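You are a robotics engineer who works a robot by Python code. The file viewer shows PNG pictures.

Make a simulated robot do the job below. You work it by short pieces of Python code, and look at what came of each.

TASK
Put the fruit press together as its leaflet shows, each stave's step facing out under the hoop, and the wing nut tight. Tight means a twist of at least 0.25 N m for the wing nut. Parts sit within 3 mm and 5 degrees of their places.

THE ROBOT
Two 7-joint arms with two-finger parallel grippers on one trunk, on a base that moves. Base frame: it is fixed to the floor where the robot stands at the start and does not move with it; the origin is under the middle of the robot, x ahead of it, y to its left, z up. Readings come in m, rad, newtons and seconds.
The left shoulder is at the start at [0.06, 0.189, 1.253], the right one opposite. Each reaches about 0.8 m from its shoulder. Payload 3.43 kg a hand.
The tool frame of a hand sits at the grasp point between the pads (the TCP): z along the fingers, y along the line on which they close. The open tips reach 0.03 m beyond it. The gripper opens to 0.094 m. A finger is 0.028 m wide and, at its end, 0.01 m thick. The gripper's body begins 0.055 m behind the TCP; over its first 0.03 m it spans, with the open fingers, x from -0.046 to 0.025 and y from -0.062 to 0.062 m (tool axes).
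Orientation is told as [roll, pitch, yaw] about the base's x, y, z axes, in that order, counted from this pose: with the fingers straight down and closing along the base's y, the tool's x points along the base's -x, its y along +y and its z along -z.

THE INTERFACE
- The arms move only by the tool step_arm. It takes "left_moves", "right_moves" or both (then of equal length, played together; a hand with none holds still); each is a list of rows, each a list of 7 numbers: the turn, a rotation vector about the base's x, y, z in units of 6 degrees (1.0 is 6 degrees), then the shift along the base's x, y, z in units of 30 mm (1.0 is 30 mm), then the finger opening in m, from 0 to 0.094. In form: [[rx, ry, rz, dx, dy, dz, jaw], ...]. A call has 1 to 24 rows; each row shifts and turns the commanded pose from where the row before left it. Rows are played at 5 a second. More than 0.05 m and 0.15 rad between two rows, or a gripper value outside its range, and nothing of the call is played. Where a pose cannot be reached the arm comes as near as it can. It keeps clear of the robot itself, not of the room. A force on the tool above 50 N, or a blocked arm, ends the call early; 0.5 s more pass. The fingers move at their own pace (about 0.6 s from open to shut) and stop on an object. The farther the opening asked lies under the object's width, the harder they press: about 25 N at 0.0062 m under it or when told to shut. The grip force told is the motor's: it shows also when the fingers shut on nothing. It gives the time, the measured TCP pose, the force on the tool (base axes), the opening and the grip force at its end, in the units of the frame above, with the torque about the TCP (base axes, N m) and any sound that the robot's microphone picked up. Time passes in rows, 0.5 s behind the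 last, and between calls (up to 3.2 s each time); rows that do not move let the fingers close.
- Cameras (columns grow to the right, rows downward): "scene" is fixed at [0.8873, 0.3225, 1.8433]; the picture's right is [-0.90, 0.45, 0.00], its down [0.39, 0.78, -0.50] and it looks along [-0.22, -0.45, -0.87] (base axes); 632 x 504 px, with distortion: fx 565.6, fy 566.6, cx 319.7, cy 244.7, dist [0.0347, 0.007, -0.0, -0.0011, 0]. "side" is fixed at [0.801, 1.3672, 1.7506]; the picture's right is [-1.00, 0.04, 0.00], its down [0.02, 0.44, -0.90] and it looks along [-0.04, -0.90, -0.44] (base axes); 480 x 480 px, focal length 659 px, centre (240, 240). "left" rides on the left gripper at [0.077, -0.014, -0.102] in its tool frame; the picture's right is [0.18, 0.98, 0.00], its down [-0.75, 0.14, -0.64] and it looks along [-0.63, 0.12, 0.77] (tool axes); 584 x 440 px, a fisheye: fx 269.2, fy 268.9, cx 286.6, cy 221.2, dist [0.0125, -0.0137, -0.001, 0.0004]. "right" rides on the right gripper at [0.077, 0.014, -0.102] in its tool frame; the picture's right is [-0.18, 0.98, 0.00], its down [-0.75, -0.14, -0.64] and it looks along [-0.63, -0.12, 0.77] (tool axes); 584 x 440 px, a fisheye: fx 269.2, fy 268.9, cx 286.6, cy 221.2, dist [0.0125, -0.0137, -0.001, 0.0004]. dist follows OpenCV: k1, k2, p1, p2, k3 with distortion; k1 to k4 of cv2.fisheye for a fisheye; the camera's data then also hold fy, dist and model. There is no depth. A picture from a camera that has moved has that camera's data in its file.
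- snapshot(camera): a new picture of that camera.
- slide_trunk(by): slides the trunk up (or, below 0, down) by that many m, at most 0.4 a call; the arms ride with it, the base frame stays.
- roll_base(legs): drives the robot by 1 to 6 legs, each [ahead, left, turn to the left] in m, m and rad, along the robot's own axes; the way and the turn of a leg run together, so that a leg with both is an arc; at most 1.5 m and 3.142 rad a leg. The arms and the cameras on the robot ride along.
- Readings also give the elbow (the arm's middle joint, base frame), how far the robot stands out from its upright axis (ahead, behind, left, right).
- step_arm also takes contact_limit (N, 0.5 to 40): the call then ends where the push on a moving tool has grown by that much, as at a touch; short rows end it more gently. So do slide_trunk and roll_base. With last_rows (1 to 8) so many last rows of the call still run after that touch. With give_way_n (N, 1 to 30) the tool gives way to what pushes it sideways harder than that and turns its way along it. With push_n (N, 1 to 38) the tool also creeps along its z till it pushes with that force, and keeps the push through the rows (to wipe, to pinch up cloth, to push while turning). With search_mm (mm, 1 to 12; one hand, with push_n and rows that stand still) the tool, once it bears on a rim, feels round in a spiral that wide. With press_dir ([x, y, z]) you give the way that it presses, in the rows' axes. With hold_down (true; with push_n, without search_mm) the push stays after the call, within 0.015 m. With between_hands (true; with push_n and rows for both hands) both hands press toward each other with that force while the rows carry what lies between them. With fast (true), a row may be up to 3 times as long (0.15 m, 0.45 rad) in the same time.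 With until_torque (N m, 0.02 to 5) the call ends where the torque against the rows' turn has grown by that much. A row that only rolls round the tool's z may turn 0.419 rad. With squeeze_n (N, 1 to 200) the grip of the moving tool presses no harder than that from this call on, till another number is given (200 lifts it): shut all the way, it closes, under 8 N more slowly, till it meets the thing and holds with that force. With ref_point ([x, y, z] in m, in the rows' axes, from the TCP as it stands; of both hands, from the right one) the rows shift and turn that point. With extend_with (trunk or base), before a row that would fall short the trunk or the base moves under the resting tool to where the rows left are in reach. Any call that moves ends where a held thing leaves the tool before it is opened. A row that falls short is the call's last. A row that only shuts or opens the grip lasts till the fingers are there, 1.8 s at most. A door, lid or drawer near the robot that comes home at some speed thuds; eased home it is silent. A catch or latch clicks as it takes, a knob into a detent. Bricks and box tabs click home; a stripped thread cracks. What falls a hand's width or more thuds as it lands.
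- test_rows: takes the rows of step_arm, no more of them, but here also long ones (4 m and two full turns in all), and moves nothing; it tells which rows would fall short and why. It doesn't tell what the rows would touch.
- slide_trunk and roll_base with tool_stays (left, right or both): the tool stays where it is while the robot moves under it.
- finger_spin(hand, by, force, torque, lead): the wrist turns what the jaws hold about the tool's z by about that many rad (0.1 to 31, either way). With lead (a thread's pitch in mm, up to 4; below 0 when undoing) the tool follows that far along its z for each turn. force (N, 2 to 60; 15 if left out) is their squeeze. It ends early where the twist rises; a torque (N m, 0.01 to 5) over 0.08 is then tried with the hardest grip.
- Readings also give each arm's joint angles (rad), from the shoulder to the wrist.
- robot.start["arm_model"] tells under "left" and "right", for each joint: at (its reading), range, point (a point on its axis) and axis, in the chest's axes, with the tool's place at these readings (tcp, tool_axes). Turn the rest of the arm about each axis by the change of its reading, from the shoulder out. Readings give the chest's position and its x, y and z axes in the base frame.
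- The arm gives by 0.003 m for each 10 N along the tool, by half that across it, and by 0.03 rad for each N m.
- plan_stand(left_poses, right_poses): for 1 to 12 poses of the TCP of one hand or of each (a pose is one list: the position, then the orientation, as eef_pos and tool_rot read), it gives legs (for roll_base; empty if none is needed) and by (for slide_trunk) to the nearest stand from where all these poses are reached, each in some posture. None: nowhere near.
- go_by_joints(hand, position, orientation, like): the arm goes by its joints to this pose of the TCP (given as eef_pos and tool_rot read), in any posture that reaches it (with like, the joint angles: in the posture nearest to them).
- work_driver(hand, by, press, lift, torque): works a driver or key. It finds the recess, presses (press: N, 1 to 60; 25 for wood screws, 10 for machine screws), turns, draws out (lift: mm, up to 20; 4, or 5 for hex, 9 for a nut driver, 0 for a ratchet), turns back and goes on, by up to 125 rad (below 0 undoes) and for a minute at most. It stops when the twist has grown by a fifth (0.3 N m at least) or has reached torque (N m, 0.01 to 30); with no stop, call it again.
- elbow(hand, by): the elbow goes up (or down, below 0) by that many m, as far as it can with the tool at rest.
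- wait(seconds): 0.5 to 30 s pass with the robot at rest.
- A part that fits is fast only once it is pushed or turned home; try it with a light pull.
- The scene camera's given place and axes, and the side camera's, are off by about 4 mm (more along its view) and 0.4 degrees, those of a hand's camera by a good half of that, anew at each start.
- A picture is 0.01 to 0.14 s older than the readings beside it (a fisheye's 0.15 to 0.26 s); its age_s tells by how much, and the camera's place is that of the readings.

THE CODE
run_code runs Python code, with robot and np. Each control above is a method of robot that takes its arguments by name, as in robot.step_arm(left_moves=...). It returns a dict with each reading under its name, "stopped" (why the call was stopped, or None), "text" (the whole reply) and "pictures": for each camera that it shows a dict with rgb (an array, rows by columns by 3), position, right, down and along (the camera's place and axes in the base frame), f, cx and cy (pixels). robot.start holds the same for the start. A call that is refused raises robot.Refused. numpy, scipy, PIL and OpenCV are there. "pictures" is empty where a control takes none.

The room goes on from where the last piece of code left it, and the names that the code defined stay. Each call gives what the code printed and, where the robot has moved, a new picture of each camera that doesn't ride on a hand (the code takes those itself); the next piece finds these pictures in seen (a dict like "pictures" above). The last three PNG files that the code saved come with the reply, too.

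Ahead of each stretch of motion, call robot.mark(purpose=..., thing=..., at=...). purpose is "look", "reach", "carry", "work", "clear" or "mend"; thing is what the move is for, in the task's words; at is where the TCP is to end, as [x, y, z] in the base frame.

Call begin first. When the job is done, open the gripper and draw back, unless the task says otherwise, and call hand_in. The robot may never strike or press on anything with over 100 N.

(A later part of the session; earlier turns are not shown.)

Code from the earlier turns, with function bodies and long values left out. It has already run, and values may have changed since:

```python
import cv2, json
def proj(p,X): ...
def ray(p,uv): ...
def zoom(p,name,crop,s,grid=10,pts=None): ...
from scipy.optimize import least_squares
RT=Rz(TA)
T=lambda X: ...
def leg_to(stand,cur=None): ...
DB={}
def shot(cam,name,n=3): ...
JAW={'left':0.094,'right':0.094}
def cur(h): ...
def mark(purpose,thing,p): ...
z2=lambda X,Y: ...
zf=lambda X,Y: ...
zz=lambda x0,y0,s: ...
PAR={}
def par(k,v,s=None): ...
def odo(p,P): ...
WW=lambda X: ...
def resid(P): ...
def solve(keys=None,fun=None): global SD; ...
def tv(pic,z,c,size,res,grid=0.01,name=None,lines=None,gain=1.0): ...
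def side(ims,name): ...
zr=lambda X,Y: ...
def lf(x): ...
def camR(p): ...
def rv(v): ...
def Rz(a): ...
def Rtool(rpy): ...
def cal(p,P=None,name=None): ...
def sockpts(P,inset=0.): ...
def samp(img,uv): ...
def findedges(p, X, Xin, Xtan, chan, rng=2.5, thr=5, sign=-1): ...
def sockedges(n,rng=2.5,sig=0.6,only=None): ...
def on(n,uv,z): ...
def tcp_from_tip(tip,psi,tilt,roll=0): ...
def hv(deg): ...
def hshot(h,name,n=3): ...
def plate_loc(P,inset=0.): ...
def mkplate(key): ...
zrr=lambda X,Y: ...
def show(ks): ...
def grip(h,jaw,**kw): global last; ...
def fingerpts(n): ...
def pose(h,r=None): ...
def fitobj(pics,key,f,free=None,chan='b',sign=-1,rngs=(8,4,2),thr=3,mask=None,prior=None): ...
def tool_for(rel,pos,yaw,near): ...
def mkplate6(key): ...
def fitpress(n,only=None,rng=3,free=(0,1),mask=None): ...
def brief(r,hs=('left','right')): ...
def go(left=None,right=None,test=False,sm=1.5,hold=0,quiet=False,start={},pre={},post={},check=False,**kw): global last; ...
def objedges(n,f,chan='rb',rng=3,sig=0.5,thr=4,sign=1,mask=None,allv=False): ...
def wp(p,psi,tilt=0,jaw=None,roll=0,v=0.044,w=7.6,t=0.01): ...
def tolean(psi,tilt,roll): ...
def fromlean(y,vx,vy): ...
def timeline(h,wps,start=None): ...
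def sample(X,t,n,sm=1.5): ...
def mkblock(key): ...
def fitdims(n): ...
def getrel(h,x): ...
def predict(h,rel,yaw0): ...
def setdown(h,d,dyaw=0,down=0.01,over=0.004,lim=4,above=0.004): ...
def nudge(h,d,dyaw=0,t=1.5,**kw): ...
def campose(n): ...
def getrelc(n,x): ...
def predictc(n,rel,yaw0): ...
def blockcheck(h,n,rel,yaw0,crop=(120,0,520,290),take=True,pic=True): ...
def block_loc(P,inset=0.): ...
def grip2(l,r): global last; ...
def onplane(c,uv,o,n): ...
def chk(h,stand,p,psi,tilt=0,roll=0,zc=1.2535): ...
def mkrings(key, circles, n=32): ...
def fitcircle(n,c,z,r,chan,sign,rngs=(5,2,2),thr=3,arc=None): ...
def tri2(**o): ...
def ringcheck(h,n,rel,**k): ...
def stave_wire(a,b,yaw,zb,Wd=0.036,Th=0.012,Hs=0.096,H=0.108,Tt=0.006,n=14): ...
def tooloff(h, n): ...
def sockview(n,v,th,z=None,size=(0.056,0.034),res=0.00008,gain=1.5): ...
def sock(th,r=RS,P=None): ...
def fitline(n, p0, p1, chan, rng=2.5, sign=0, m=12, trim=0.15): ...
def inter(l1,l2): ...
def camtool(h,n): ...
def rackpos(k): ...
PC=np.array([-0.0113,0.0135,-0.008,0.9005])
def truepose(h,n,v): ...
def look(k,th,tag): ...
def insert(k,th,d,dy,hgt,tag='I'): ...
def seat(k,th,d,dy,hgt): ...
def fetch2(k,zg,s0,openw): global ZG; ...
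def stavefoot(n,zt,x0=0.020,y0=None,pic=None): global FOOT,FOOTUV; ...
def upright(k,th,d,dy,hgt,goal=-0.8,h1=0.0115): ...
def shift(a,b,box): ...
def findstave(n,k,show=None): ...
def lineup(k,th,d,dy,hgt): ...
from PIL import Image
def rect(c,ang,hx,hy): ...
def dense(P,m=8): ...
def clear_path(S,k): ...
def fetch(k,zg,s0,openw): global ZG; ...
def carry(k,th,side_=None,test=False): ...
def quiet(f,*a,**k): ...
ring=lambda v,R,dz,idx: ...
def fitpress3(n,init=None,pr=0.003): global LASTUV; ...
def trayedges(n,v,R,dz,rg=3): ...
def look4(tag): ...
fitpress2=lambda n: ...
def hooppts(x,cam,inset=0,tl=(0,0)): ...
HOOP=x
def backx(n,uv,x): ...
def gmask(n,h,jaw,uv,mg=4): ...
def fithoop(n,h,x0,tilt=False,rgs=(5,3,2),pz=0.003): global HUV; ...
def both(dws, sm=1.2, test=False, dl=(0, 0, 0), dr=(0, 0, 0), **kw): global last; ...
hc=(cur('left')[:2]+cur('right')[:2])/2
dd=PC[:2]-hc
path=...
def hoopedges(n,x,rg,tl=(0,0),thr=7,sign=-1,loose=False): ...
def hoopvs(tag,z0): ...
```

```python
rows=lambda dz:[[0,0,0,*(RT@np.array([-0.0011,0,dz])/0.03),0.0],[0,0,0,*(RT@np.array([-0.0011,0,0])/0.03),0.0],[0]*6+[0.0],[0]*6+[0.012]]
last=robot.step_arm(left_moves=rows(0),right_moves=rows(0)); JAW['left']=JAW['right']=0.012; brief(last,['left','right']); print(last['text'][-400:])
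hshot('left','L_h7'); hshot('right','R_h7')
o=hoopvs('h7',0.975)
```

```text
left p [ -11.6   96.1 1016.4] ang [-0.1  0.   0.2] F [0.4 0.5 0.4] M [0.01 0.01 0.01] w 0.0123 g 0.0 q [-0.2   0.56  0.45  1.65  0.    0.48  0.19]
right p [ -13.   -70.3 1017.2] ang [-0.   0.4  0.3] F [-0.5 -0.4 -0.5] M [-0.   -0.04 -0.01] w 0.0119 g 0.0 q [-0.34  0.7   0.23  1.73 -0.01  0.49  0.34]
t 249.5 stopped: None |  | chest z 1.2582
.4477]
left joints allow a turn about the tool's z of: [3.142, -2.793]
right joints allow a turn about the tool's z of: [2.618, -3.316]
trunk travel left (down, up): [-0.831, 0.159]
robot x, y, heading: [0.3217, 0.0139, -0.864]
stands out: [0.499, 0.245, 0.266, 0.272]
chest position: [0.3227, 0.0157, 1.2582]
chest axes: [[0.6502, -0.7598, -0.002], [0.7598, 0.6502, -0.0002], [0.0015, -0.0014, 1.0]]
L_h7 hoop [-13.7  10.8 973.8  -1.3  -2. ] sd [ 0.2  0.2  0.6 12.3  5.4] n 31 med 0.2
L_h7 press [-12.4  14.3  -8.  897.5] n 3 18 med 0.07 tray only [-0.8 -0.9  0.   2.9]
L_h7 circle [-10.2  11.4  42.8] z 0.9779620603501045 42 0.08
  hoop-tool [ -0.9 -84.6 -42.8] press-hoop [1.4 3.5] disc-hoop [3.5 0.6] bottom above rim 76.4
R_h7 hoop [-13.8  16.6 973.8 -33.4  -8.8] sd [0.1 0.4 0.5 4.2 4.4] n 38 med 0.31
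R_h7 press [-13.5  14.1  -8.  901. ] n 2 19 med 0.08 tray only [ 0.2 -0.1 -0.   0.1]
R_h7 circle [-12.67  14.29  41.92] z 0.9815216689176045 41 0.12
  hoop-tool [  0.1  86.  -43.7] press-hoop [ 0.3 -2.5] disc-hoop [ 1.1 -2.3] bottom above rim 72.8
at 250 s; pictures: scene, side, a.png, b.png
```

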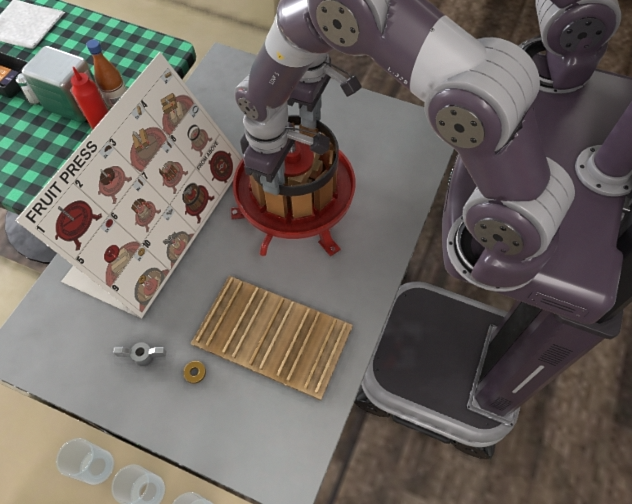

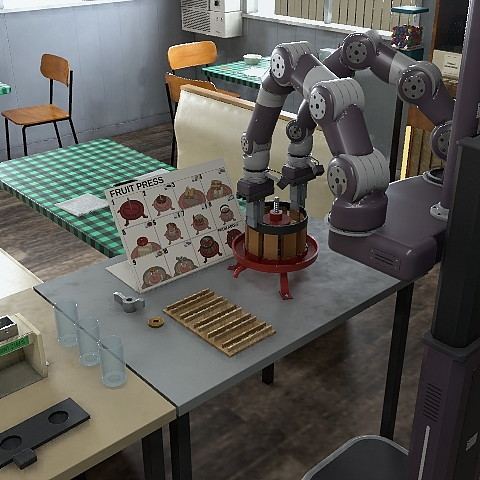

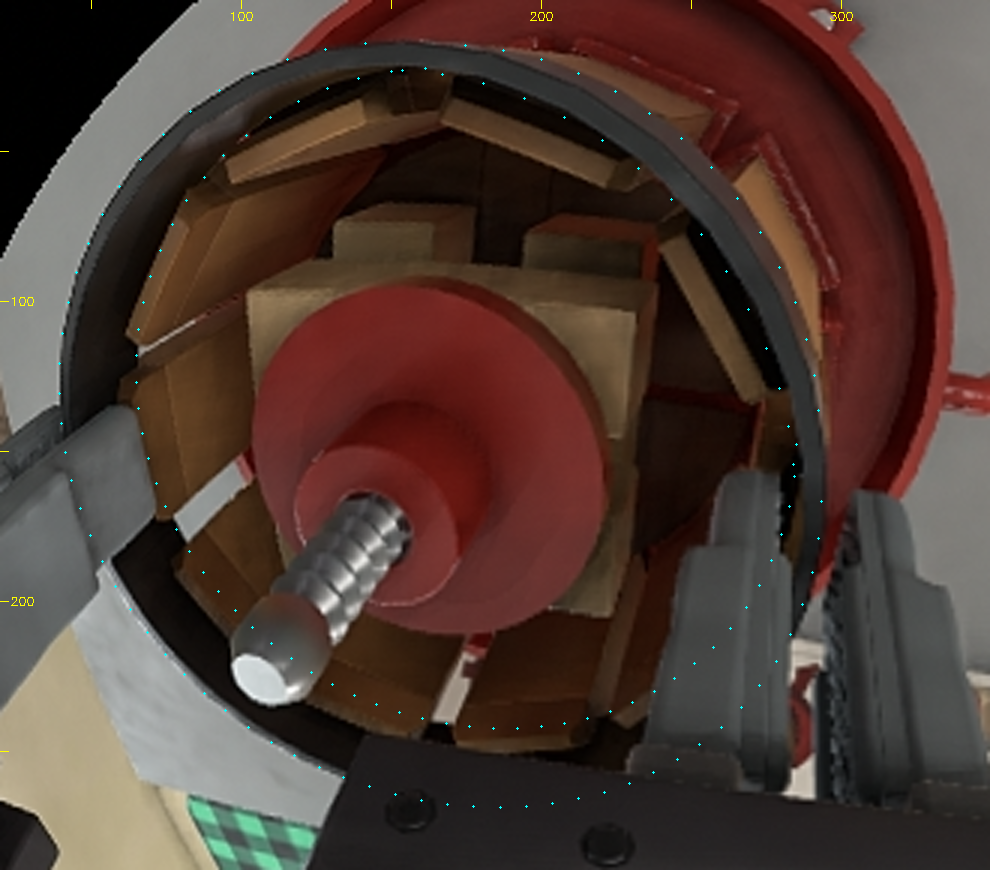

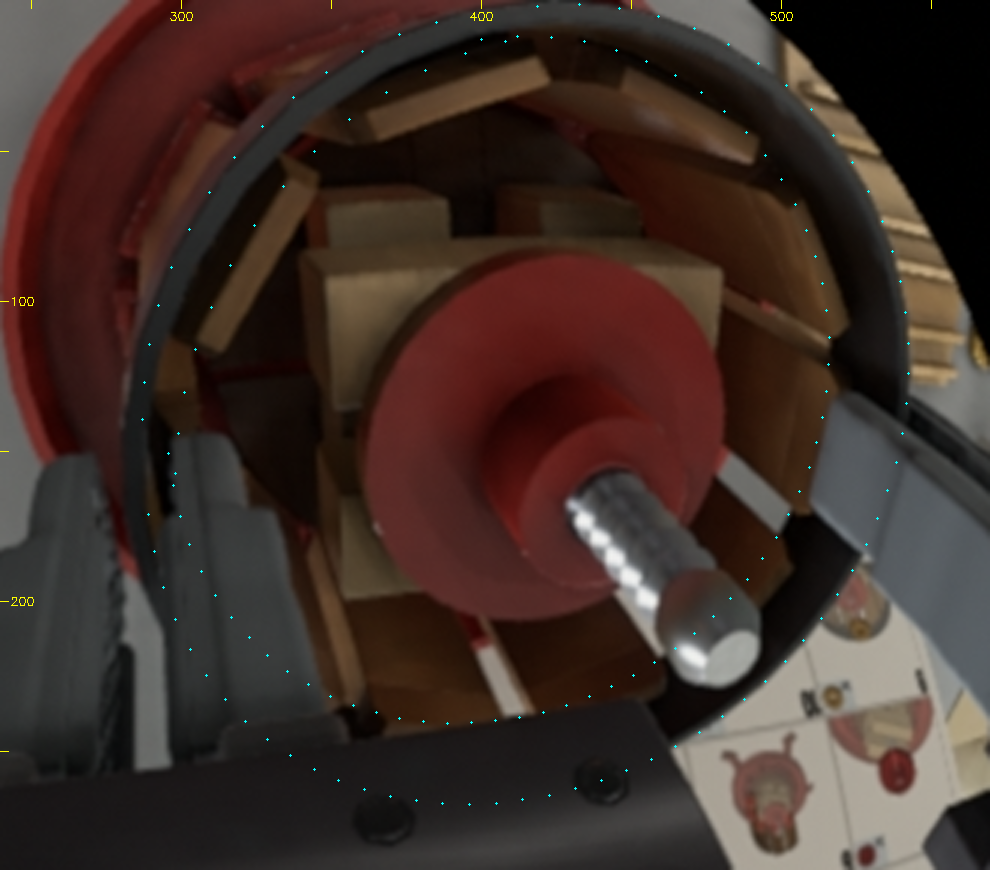

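```python
ims=[shot('side','D_h7') for i in range(1)]
acc=np.mean([robot.snapshot(camera='side')['pictures']['side']['rgb'].astype(float) for i in range(5)],0); DB['D_h7']['rgb']=acc.astype(np.uint8)
acc=np.mean([robot.snapshot(camera='scene')['pictures']['scene']['rgb'].astype(float) for i in range(5)],0); shot('scene','S_h7'); DB['S_h7']['rgb']=acc.astype(np.uint8)
zoom(DB['D_h7'],'a.png',(238,195,318,275),12,10); zoom(DB['S_h7'],'b.png',(240,130,350,235),9,10)
zoom(DB['D_h'],'c.png',(238,195,318,275),12,10)
```

```text
at 250 s; pictures: a.png, b.png, c.png
```

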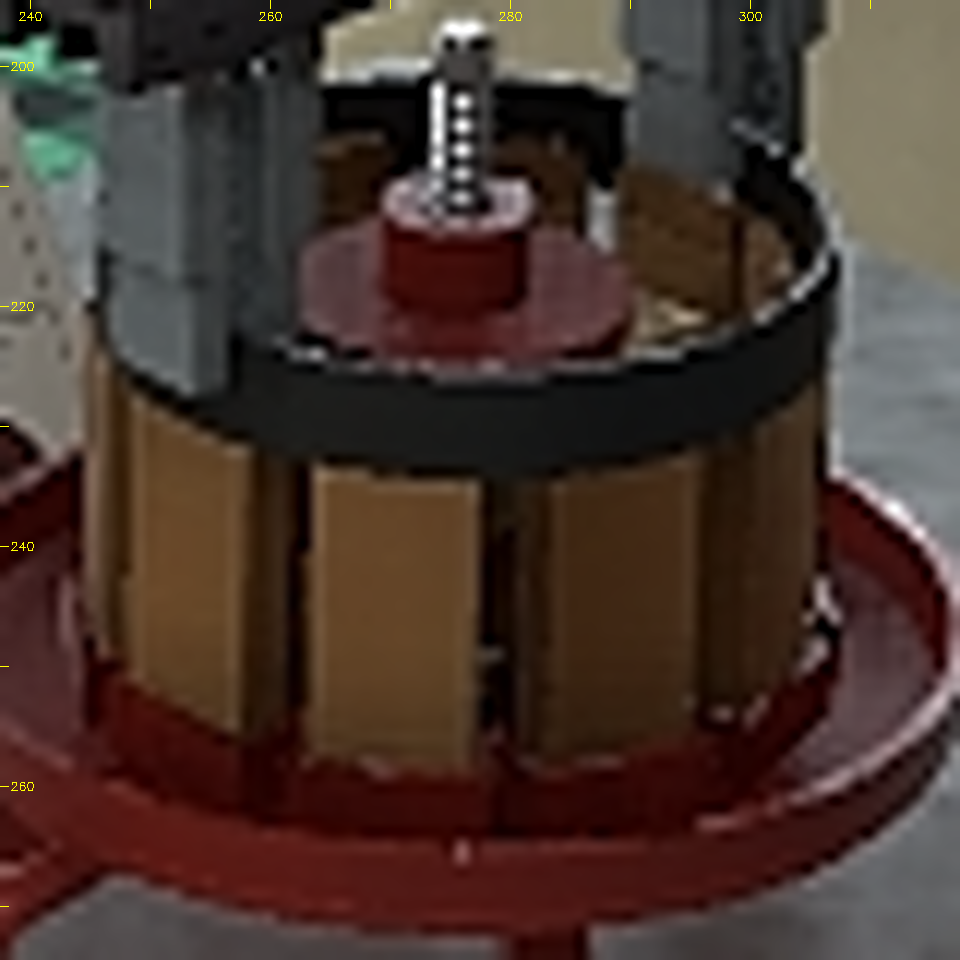

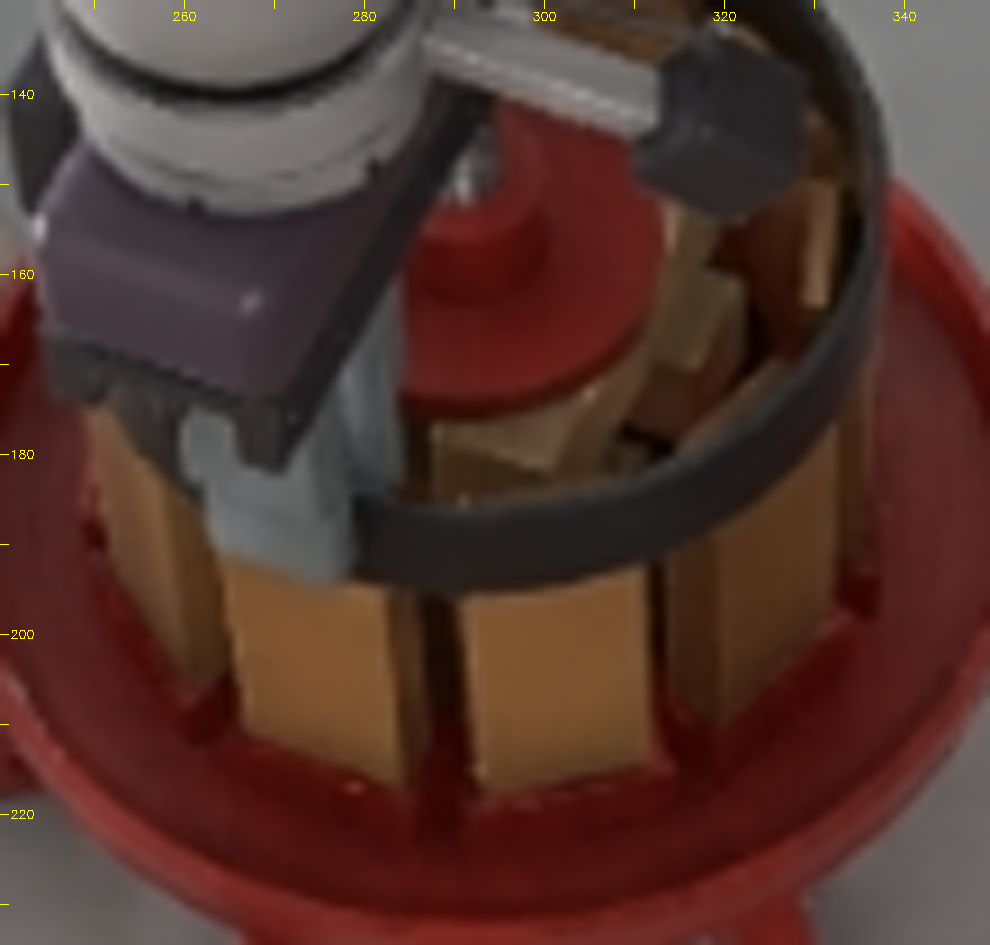

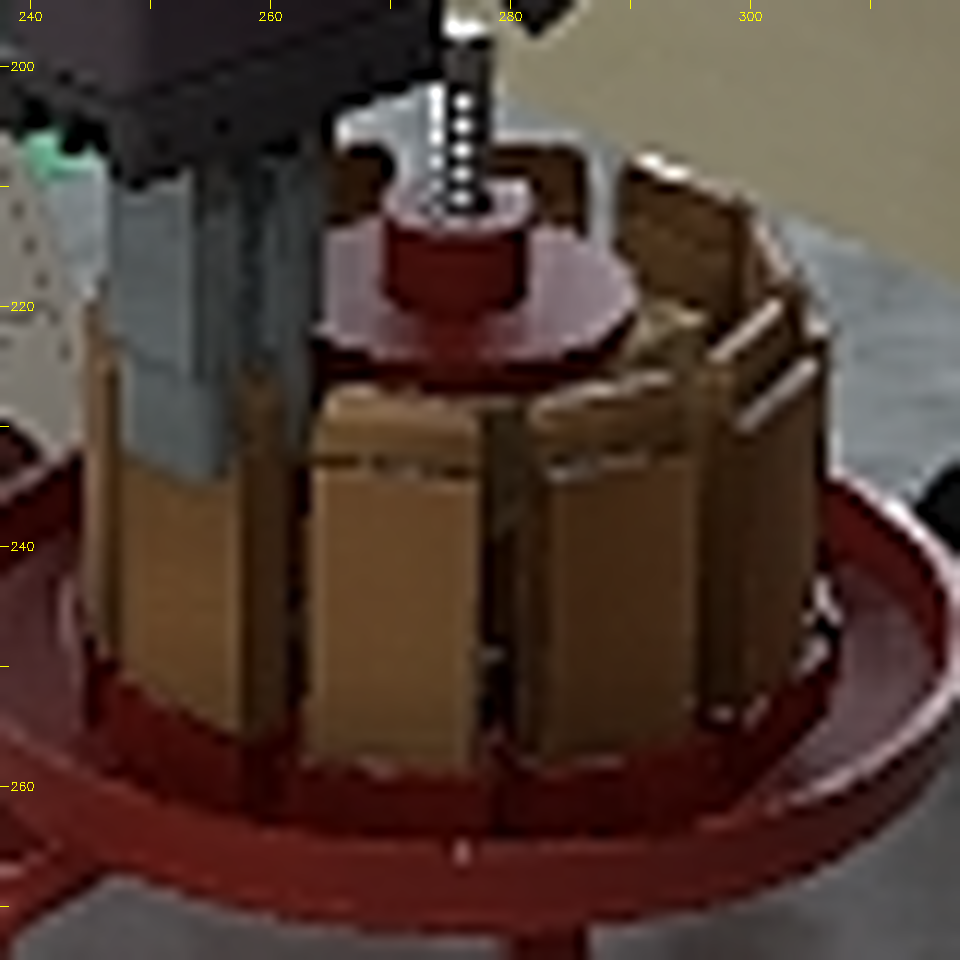

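```python
NUT=np.array([0.116,0.431,0.833]); WASH=np.array([0.014,0.420,0.809])
def crop(n,P,r,s):
    u=proj(cal(n),WW(np.array([P])))[0].round().astype(int); im=np.pad(DB[n]['rgb'],((80,80),(80,80),(0,0)))
    return cv2.resize(im[u[1]+80-r:u[1]+80+r,u[0]+80-r:u[0]+80+r],None,fx=s,fy=s,interpolation=cv2.INTER_CUBIC)
for n in DB:
    c=cal(n); P=T(c['position']); d=np.linalg.norm(P-NUT)
    if d<0.42:
        u=proj(c,WW(NUT[None]))[0]; print(n,round(d,3),np.round(u),np.round(P,3))
side([crop('S_h7',NUT,36,7),crop('D_h7',NUT,28,9)],'a.png')
side([crop('PL0',NUT,63,4),crop('GL0',NUT,63,4)],'b.png')
side([crop('IL4',NUT,36,7),crop('PL2',NUT,42,6)],'c.png')
```

```text
L13 0.332 [397. 303.] [-0.142  0.481  1.036]
L14 0.294 [420. 351.] [-0.144  0.479  0.963]
L18 0.393 [324. 194.] [0.021 0.226 1.155]
L20 0.28 [429. -20.] [0.01  0.337 1.075]
L21 0.236 [456. -27.] [0.011 0.341 1.025]
GR1 0.273 [501.   9.] [-0.046  0.342  1.034]
GR3 0.35 [568.  70.] [-0.16   0.343  1.029]
GR4 0.39 [586.  95.] [-0.215  0.347  1.023]
PL1 0.286 [453.  76.] [-0.042  0.422  1.071]
GL1 0.258 [479.  90.] [-0.049  0.423  1.032]
PR2 0.335 [516.  37.] [-0.103  0.342  1.071]
GR2 0.31 [537.  42.] [-0.103  0.344  1.035]
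PL3 0.369 [522. 116.] [-0.162  0.423  1.076]
GL3 0.335 [546. 134.] [-0.157  0.425  1.028]
PL2 0.325 [493. 100.] [-0.103  0.424  1.073]
GL2 0.294 [515. 112.] [-0.1    0.424  1.032]
PL0 0.261 [404.  55.] [0.013 0.422 1.073]
GL0 0.225 [428.  63.] [0.011 0.421 1.032]
IL0 0.408 [ 172. -154.] [0.003 0.144 1.101]
PL4 0.41 [542. 133.] [-0.217  0.423  1.072]
GL4 0.385 [563. 152.] [-0.214  0.426  1.03 ]
at 250 s; pictures: a.png, b.png, c.png
```

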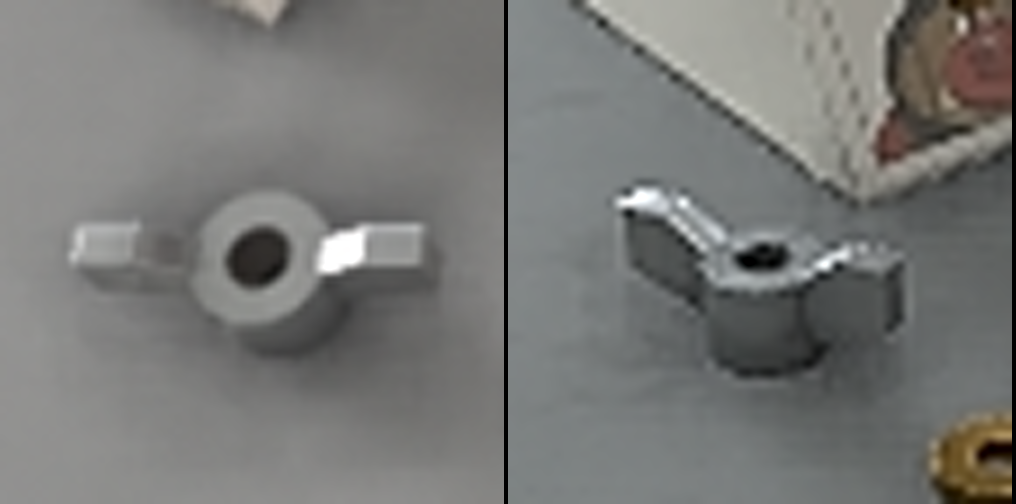

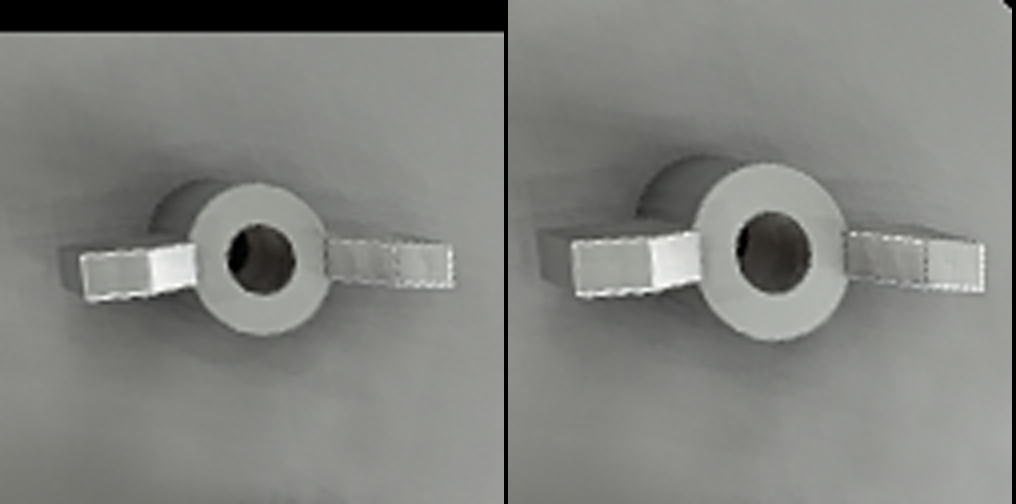

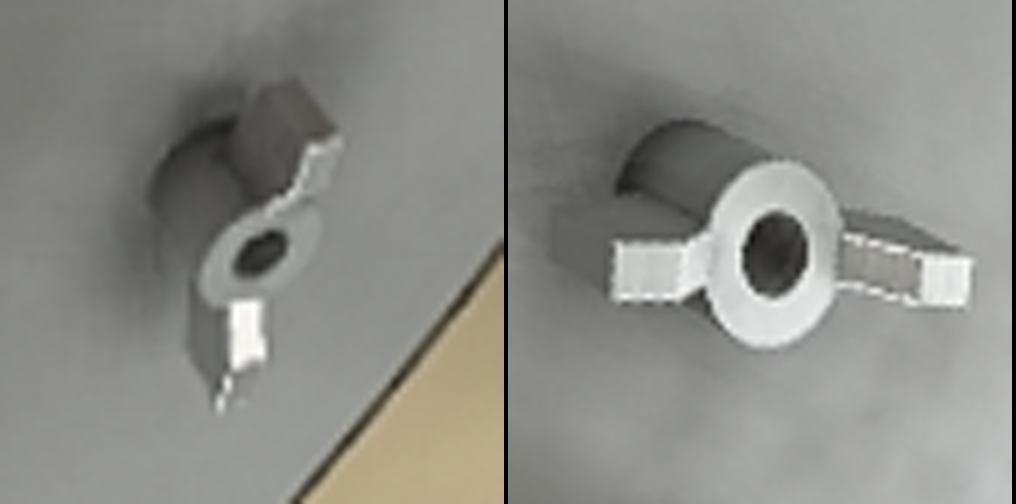

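```python
def uncrop(n,P,r,s,xy,x0=0):
    u=proj(cal(n),WW(np.array([P])))[0].round().astype(int); return np.array([u[0]-r+(xy[0]-x0+.5)/s-.5,u[1]-r+(xy[1]+.5)/s-.5])
def tri(obs):
    A=np.zeros((3,3)); b=np.zeros(3)
    for n,uv in obs:
        c=cal(n); d=ray(c,uv)@RT; d/=np.linalg.norm(d); o=T(c['position']); M=np.eye(3)-np.outer(d,d); w=1/np.linalg.norm(o-NUT)**2*(c['f']/270)**2; A+=w*M; b+=w*M@o
    X=np.linalg.solve(A,b); return X,[np.round(np.linalg.norm(proj(cal(n),WW(X[None]))[0]-uv),1) for n,uv in obs]
cr={'S_h7':(36,7,0),'D_h7':(28,9,508),'PL0':(63,4,0),'GL0':(63,4,508),'PL2':(42,6,508),'IL4':(36,7,0)}
pts={'bore':{'S_h7':(258,257),'D_h7':(762,256),'PL0':(262,259),'GL0':(773,252),'PL2':(775,254),'IL4':(261,253)},
 'near tip':{'S_h7':(422,245),'PL0':(84,277),'GL0':(574,268),'PL2':(613,271),'IL4':(328,141)},
 'near knee':{'S_h7':(363,246),'PL0':(151,272),'GL0':(651,264),'PL2':(682,270)},
 'far tip':{'S_h7':(74,246),'PL0':(453,266),'GL0':(983,268),'PL2':(971,283)},
 'far knee':{'S_h7':(139,245),'PL0':(396,263),'GL0':(925,263),'PL2':(920,280)}}
PN={}
for k,o in pts.items():
    X,e=tri([(n,uncrop(n,NUT,*cr[n][:2],xy,cr[n][2])) for n,xy in o.items()]); PN[k]=X; print(k,np.round(X*1000,1),e)
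d=PN['far tip']-PN['near tip']; print('span',np.linalg.norm(d),np.degrees(np.arctan2(d[1],d[0])))
for n in('PL0','GL0'):
    fitcircle(n,PN['bore'],PN['bore'][2],0.0085,'l',-1,rngs=(3,2)); fitcircle(n,PN['bore'],PN['bore'][2],0.018,'l',1,rngs=(3,2))
side([crop('S_h7',WASH,20,12),crop('D_h7',WASH,20,12)],'a.png'); side([crop('PL0',WASH,40,6),crop('GL2',WASH,40,6)],'b.png')
zoom(DB['D_h7'],'c.png',(105,280,175,335),14,10)
```

```text
bore [116.9 431.6 834.7] [np.float64(1.5), np.float64(0.7), np.float64(1.1), np.float64(1.1), np.float64(0.1), np.float64(1.7)]
near tip [ 76.1 414.7 844.1] [np.float64(1.9), np.float64(1.3), np.float64(1.4), np.float64(0.2), np.float64(2.2)]
near knee [ 90.1 420.1 843.8] [np.float64(1.7), np.float64(1.0), np.float64(0.9), np.float64(0.2)]
far tip [156.3 448.2 847.8] [np.float64(1.3), np.float64(1.1), np.float64(0.4), np.float64(0.4)]
far knee [141.  442.4 849.5] [np.float64(1.7), np.float64(1.1), np.float64(0.7), np.float64(0.6)]
span 0.0870070472408789 22.669129006273028
PL0 circle [117.56 430.79   8.24] z 0.8347205731678123 48 0.09
PL0 circle [117.47 430.79  17.78] z 0.8347205731678123 46 0.08
GL0 circle [117.85 432.18   8.25] z 0.8347205731678123 48 0.01
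GL0 circle [117.82 432.18  17.74] z 0.8347205731678123 44 0.06
at 250 s; pictures: a.png, b.png, c.png
```

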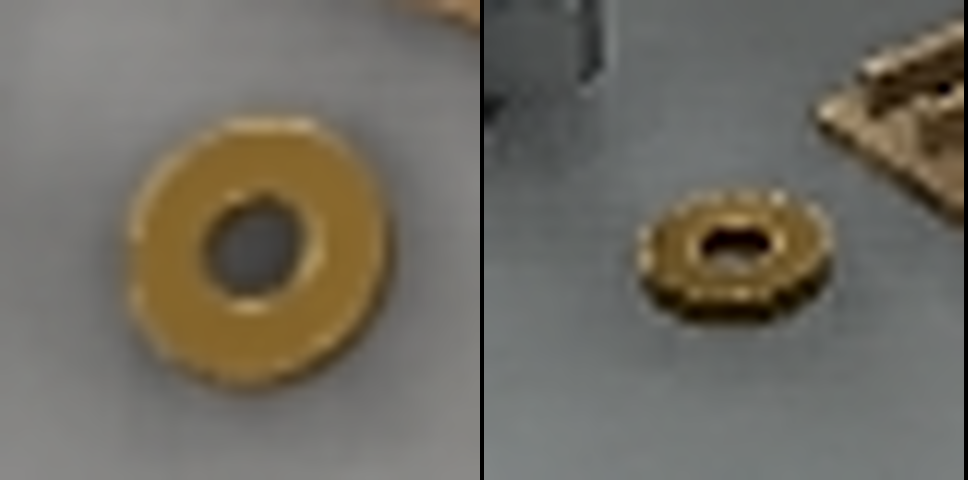

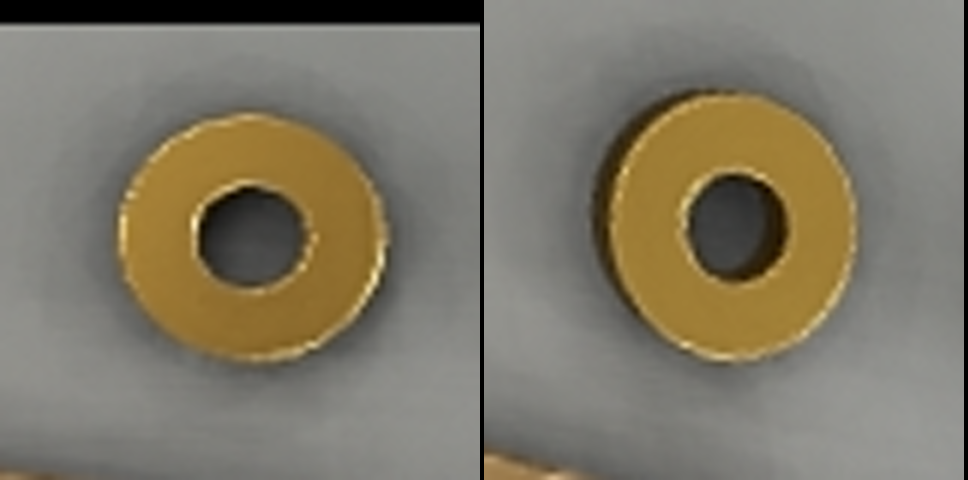

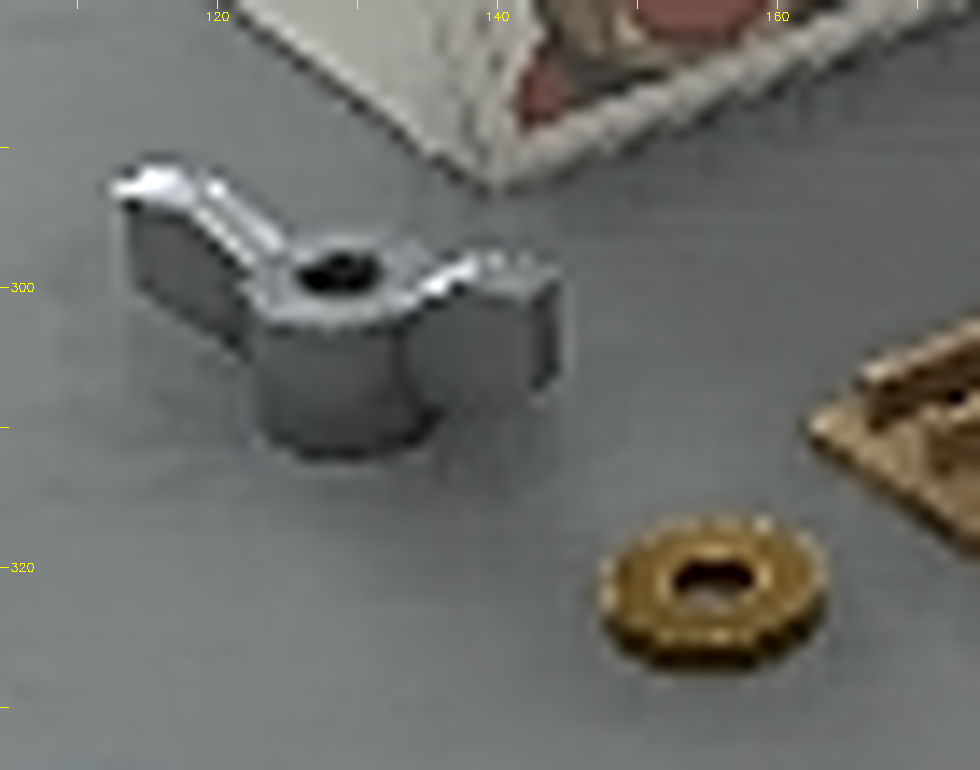

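```python
for n in('PL0','GL0','GL2','PL2'): fitcircle(n,WASH,0.8085,0.020,'rb',1,rngs=(4,2))
ST=(-0.379,0.021,0.1)
for p,ps in(((0.014,0.42,0.833),0),((0.117,0.4313,0.841),22.7),((0.117,0.4313,0.95),22.7),((-0.0113,0.0135,1.10),35),((-0.0113,0.0135,1.045),35),((-0.0113,0.0135,1.045),-145)): print(p,ps,chk('left',ST,p,ps,zc=1.258))
print(leg_to(ST))
```

```text
PL0 circle [ 15.6  421.05  20.1 ] z 0.8085 48 0.1
GL0 circle [ 16.09 422.47  20.14] z 0.8085 48 0.08
GL2 circle [ 15.37 422.65  20.2 ] z 0.8085 48 0.09
PL2 circle [ 16.29 421.75  20.33] z 0.8085 48 0.1
(0.014, 0.42, 0.833) 0 (array([ 0.56,  1.15,  0.37,  1.41, -0.  ,  0.21, -0.56]), np.float64(0.0))
(0.117, 0.4313, 0.841) 22.7 (array([ 0.47,  1.36,  0.25,  0.96, -0.  ,  0.58, -0.07]), np.float64(0.0))
(0.117, 0.4313, 0.95) 22.7 (array([ 0.47,  1.07,  0.18,  1.25, -0.  ,  0.64, -0.07]), np.float64(0.0))
(-0.0113, 0.0135, 1.1) 35 (array([-0.57,  0.36,  0.34,  1.84,  0.  ,  0.61,  1.17]), np.float64(0.0))
(-0.0113, 0.0135, 1.045) 35 (array([-0.57,  0.47,  0.4 ,  1.81,  0.  ,  0.46,  1.17]), np.float64(0.0))
(-0.0113, 0.0135, 1.045) -145 (array([-0.57,  0.47,  0.4 ,  1.81,  0.  ,  0.46, -1.97]), np.float64(0.0))
[0.07516215197713447, 0.03960791244929531, -0.0008062705360372124]
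at 250 s; pictures: none, as the robot has not moved
```

```python
WASH=np.array([0.0158,0.422,0.8085]); cl=cur('left'); cr=cur('right')
wl=[wp(cl[:3]+[0,0,0.028],0,0,t=1.5),wp((-0.018,0.17,1.05),0,0),wp((-0.05,0.33,0.96),0,0,0.054),wp((WASH[0]-0.075,WASH[1]-0.04,0.885),0,0,v=0.035)]
wr=[wp(cr[:3]+[0,0,0.028],0,0,t=1.5),wp((-0.03,-0.13,1.052),0,0),wp((-0.11,-0.29,1.04),0,0,0.04,v=0.03)]
mark('reach','washer',(WASH[0],WASH[1],0.833))
go(wl,wr,check=True,sm=1.2); assert last['stopped'] is None
last=robot.roll_base(legs=[leg_to(ST)]); brief(last,['left','right'])
hshot('left','L_w1'); x=fitcircle('L_w1',WASH,0.8085,0.020,'rb',1,rngs=(9,4,2)); p,R=camtool('left','L_w1'); print(p)
Image.fromarray(DB['L_w1']['rgb']).resize((1168,880),Image.LANCZOS).save('a.png')
```

```text
left p [-58.7 382.6 885.9] ang [-0.1  0.2  0.2] F [ 0.3  0.2 -0.1] M [-0.03 -0.01  0.01] w 0.0542 g 0.0 q [ 0.55  0.92  0.52  1.41  0.    0.29 -0.55]
right p [-109.7 -290.7 1039.9] ang [-0.2 -0.1 -0.2] F [-0.  -0.5  0.7] M [0.02 0.04 0.02] w 0.0399 g 0.1 q [ 0.3   0.39  0.37  2.11  0.02  0.27 -0.31]
t 253.2 stopped: None |  | chest z 1.2579
  err left [ 0.5  0.6  0.9 -0.1  0.2  0.2] 12 rows 
  err right [ 0.3 -0.7 -0.1 -0.2 -0.1 -0.2] 12 rows 
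left p [ 16.5 420.2 886.3] ang [-0.2  0.2  0.2] F [ 0.3 -0.4 -0.9] M [ 0.02 -0.02  0.02] w 0.0542 g 0.1 q [ 0.55  0.92  0.52  1.41  0.    0.29 -0.55]
right p [ -36.7 -252.4 1039.9] ang [-0.2 -0.2 -0.2] F [-0.3  0.3  0.7] M [0.   0.   0.01] w 0.0399 g 0.1 q [ 0.3   0.38  0.37  2.12  0.02  0.26 -0.31]
t 254.9 stopped: None |  | chest z 1.2589
L_w1 circle [ 10.5  421.34  20.62] z 0.8085 48 0.08
[0.0144 0.4198 0.8864]
at 255 s; pictures: scene, side, a.png
```

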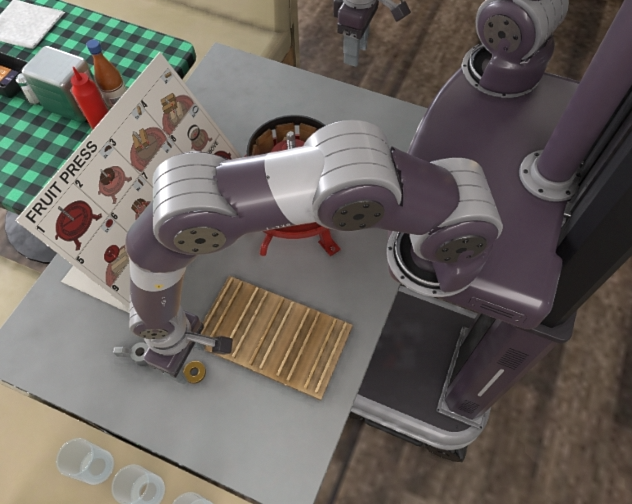

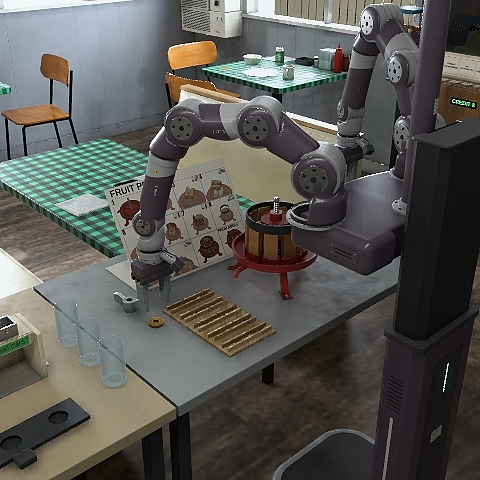

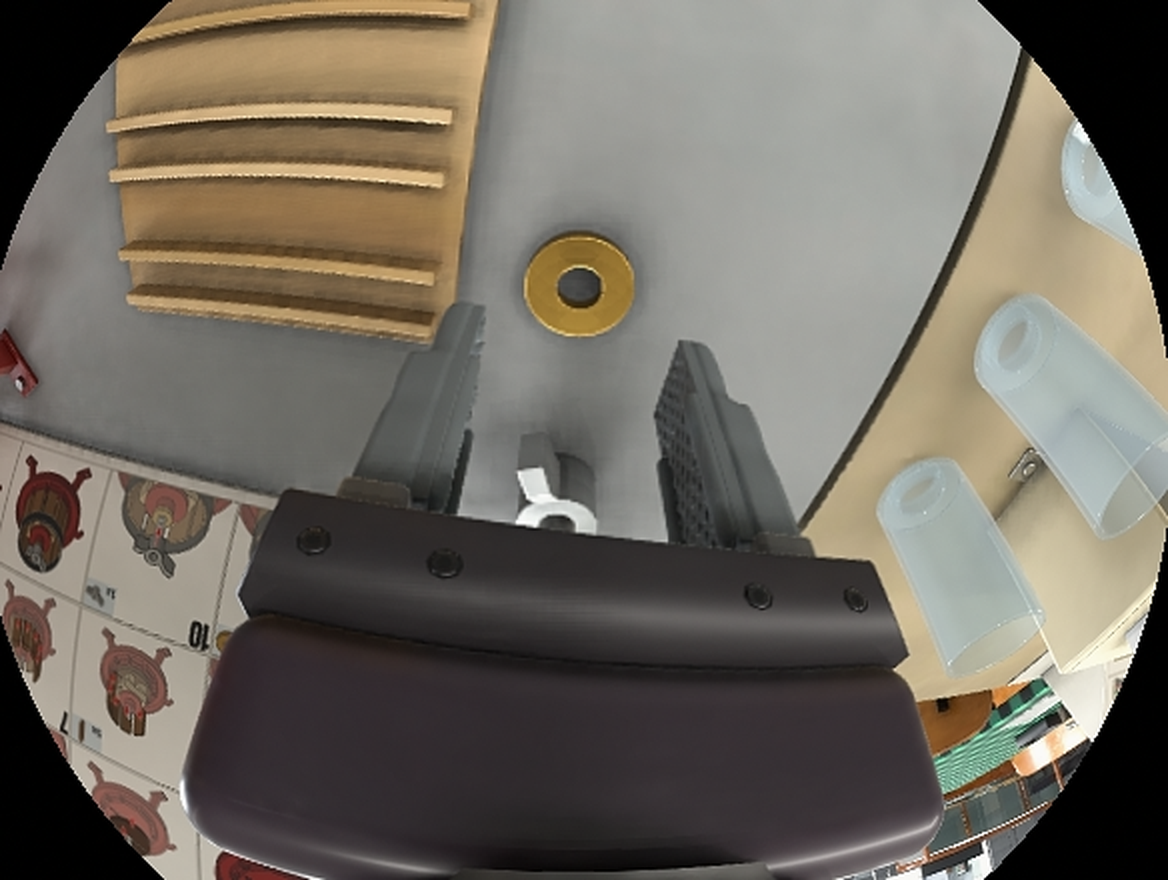

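```python
def fitannulus(n,c,z,Ro,Ri,chan,so,si,h=None,rngs=(5,2.5,1.5),pz=0.002,thr=8,free_r=False):
    # top face of a ring: outer edge on the far side, inner edge on the near side (both are silhouettes)
    cc=cal(n); cam=T(cc['position']); x=np.array([c[0],c[1],z]); th=np.arange(48)*np.pi/24; u=np.c_[np.cos(th),np.sin(th),0*th]
    for rg in rngs:
        E=[]
        for r,s,sg in((Ro,1,so),(Ri,-1,si)):
            PAR['C']=np.array([x[0],x[1],0,x[2],0,0]); f=mkrings('C',[(r,0,s)],48); m=(((cam-(x+u*r))*u).sum(1)*s<0.1*np.linalg.norm((cam-x)[:2]))
            _,_,idx,uv,nr,_=objedges(n,f,chan,rg,.5,thr,sg,mask=m,allv=True)
            if h: ok=gmask(n,h,last[h+'_gripper_width'],uv,2); idx,uv,nr=idx[ok],uv[ok],nr[ok]
            E.append((r,idx,uv,nr))
        s=least_squares(lambda x:np.r_[np.concatenate([((proj(cc,WW(x+u[i]*r))-uv)*nr).sum(1) for r,i,uv,nr in E if len(i)])/0.25,np.repeat((x[2]-z)/pz,9)/3],x,loss='cauchy',x_scale=1e-3); x=s.x
    global AUV; AUV=np.r_[E[0][2],E[1][2]]
    print(n,'ring',np.round(x*1000,2),[len(e[1]) for e in E],'med',round(np.median(np.abs(s.fun[:-9]))*0.25,2)); return x
for n in('PL0','GL0'): fitcircle(n,WASH,0.8085,0.0087,'rb',-1,rngs=(4,2))
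x=fitannulus('L_w1',(0.0112,0.4213),0.8085,0.0201,0.0086,'rb',1,1,pz=0.001); zoom(DB['L_w1'],'a.png',(250,105,330,185),10,10,pts=AUV)
c=cur('left'); dd=x-p; print(dd); dd[2]=0; dzt=0.802+0.030-(p[2]+c[2])/2
go([wp(c[:3]+dd+[0,0,-0.025],0,0,v=0.02),wp(c[:3]+dd+[0,0,dzt+0.007],0,0,v=0.014)],None,sm=0.8)
hshot('left','L_w2'); x=fitannulus('L_w2',x,0.8085,0.0201,0.0086,'rb',1,1,'left',pz=0.003); p,R=camtool('left','L_w2'); print('washer-tool',np.round((x-p)*1000,1))
zoom(DB['L_w2'],'b.png',(220,110,370,240),6,10,pts=AUV)
```

```text
PL0 circle [ 15.52 421.09   8.18] z 0.8085 48 0.1
GL0 circle [ 15.94 422.52   8.23] z 0.8085 48 0.08
L_w1 ring [ 10.56 421.36 809.67] [30, 24] med 0.1
[-0.0038  0.0016 -0.0767]
left p [ 12.6 419.8 839.6] ang [-0.2  0.2  0.1] F [-0.  -0.5  1.1] M [-0.01  0.01 -0.04] w 0.0542 g 0.0 q [ 0.55  1.06  0.53  1.31  0.    0.25 -0.56]
t 256.1 stopped: None |  | chest z 1.2589
  err left [-0.1 -2.   0.6 -0.2  0.2  0.1] 4 rows 
L_w2 ring [ 15.13 422.39 805.21] [30, 24] med 0.1
washer-tool [  3.    1.8 -32.6]
at 256 s; pictures: scene, side, a.png, b.png
```

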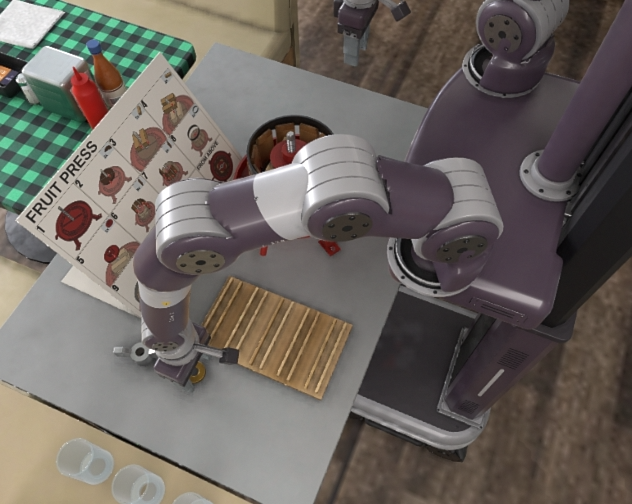

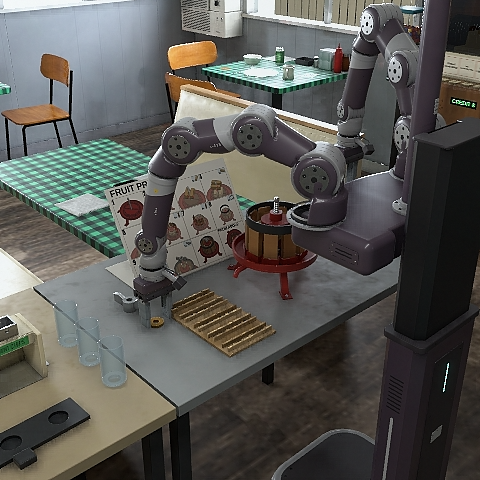

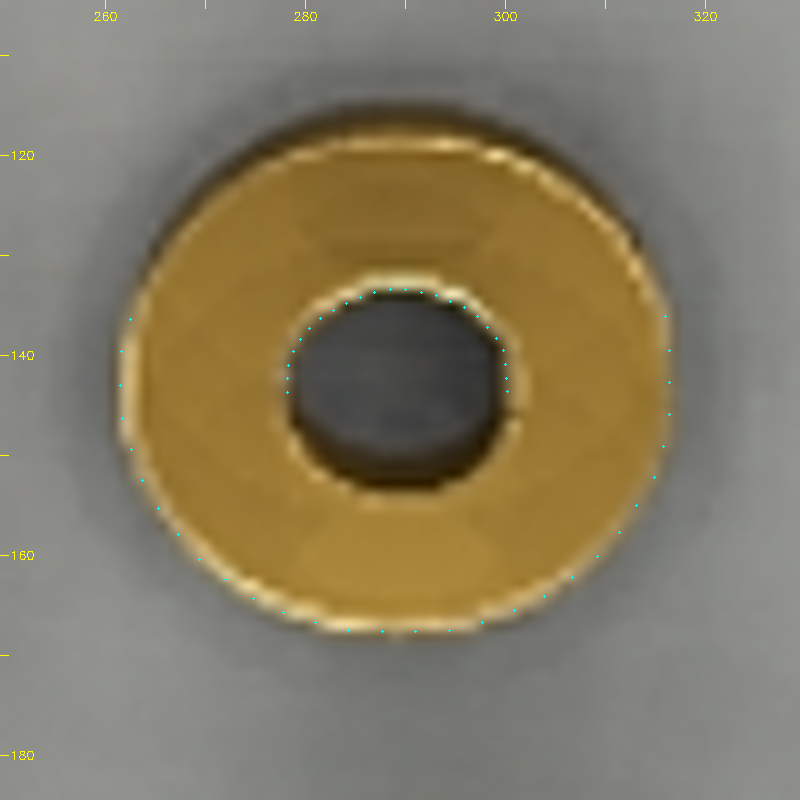

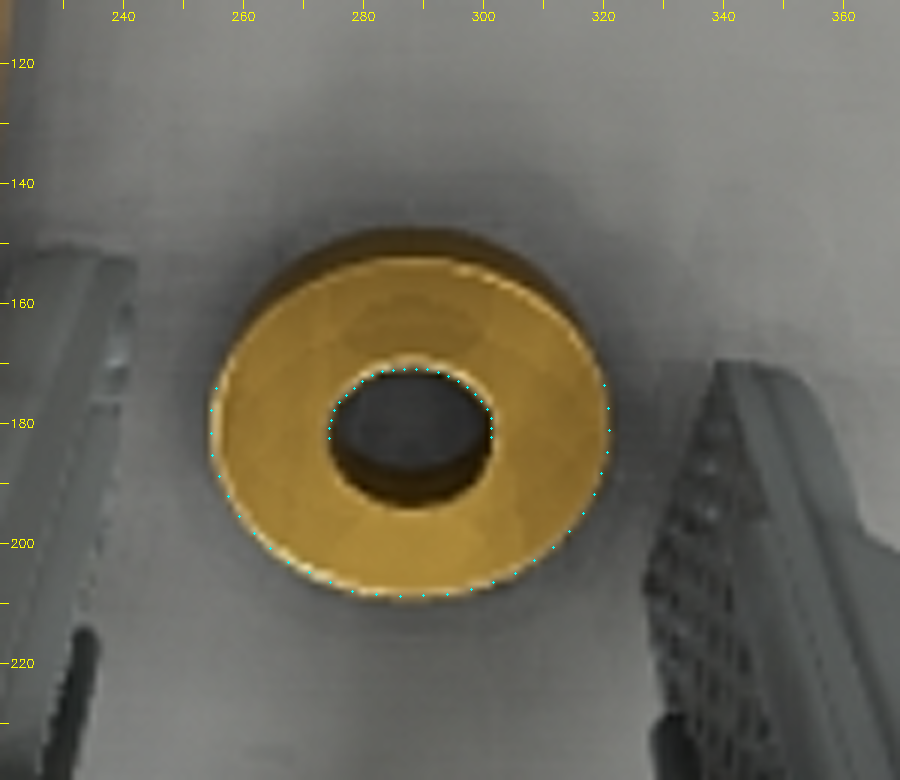

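```python
def row(d=(0,0,0),jaw=0.,rz=0.): return [0,0,rz/6.,*(RT@np.array(d,float)/0.03),jaw]
rows=[row((0.0011,0.0009,-0.002),0.054)]*2+[row((0,0,-0.0015),0.054)]*5+[row((0,0,0.0007),0.054),row((0,0,0),0.0)]
last=robot.step_arm(left_moves=rows,contact_limit=3,last_rows=2); JAW['left']=0.0; brief(last,['left'])
hshot('left','L_w3'); x=fitannulus('L_w3',x,0.8085,0.0201,0.0083,'rb',1,1,'left',pz=0.003); p,R=camtool('left','L_w3'); print('washer-tool',np.round((x-p)*1000,1))
zoom(DB['L_w3'],'b.png',(220,110,370,240),6,10,pts=AUV)
```

```text
left p [ 13.7 422.5 829.5] ang [ 0.3  0.1 -0.1] F [ 0.5 -0.4 -0.1] M [ 0.   -0.01  0.  ] w 0.0385 g 25.8 q [ 0.56  1.09  0.52  1.28  0.    0.24 -0.55]
t 259.1 stopped: None | a touch in row 7; it went on from row 8 | chest z 1.2589
L_w3 ring [ 14.11 422.44 809.06] [14, 24] med 0.1
washer-tool [ -0.    0.4 -21.3]
at 259 s; pictures: scene, side, b.png
```

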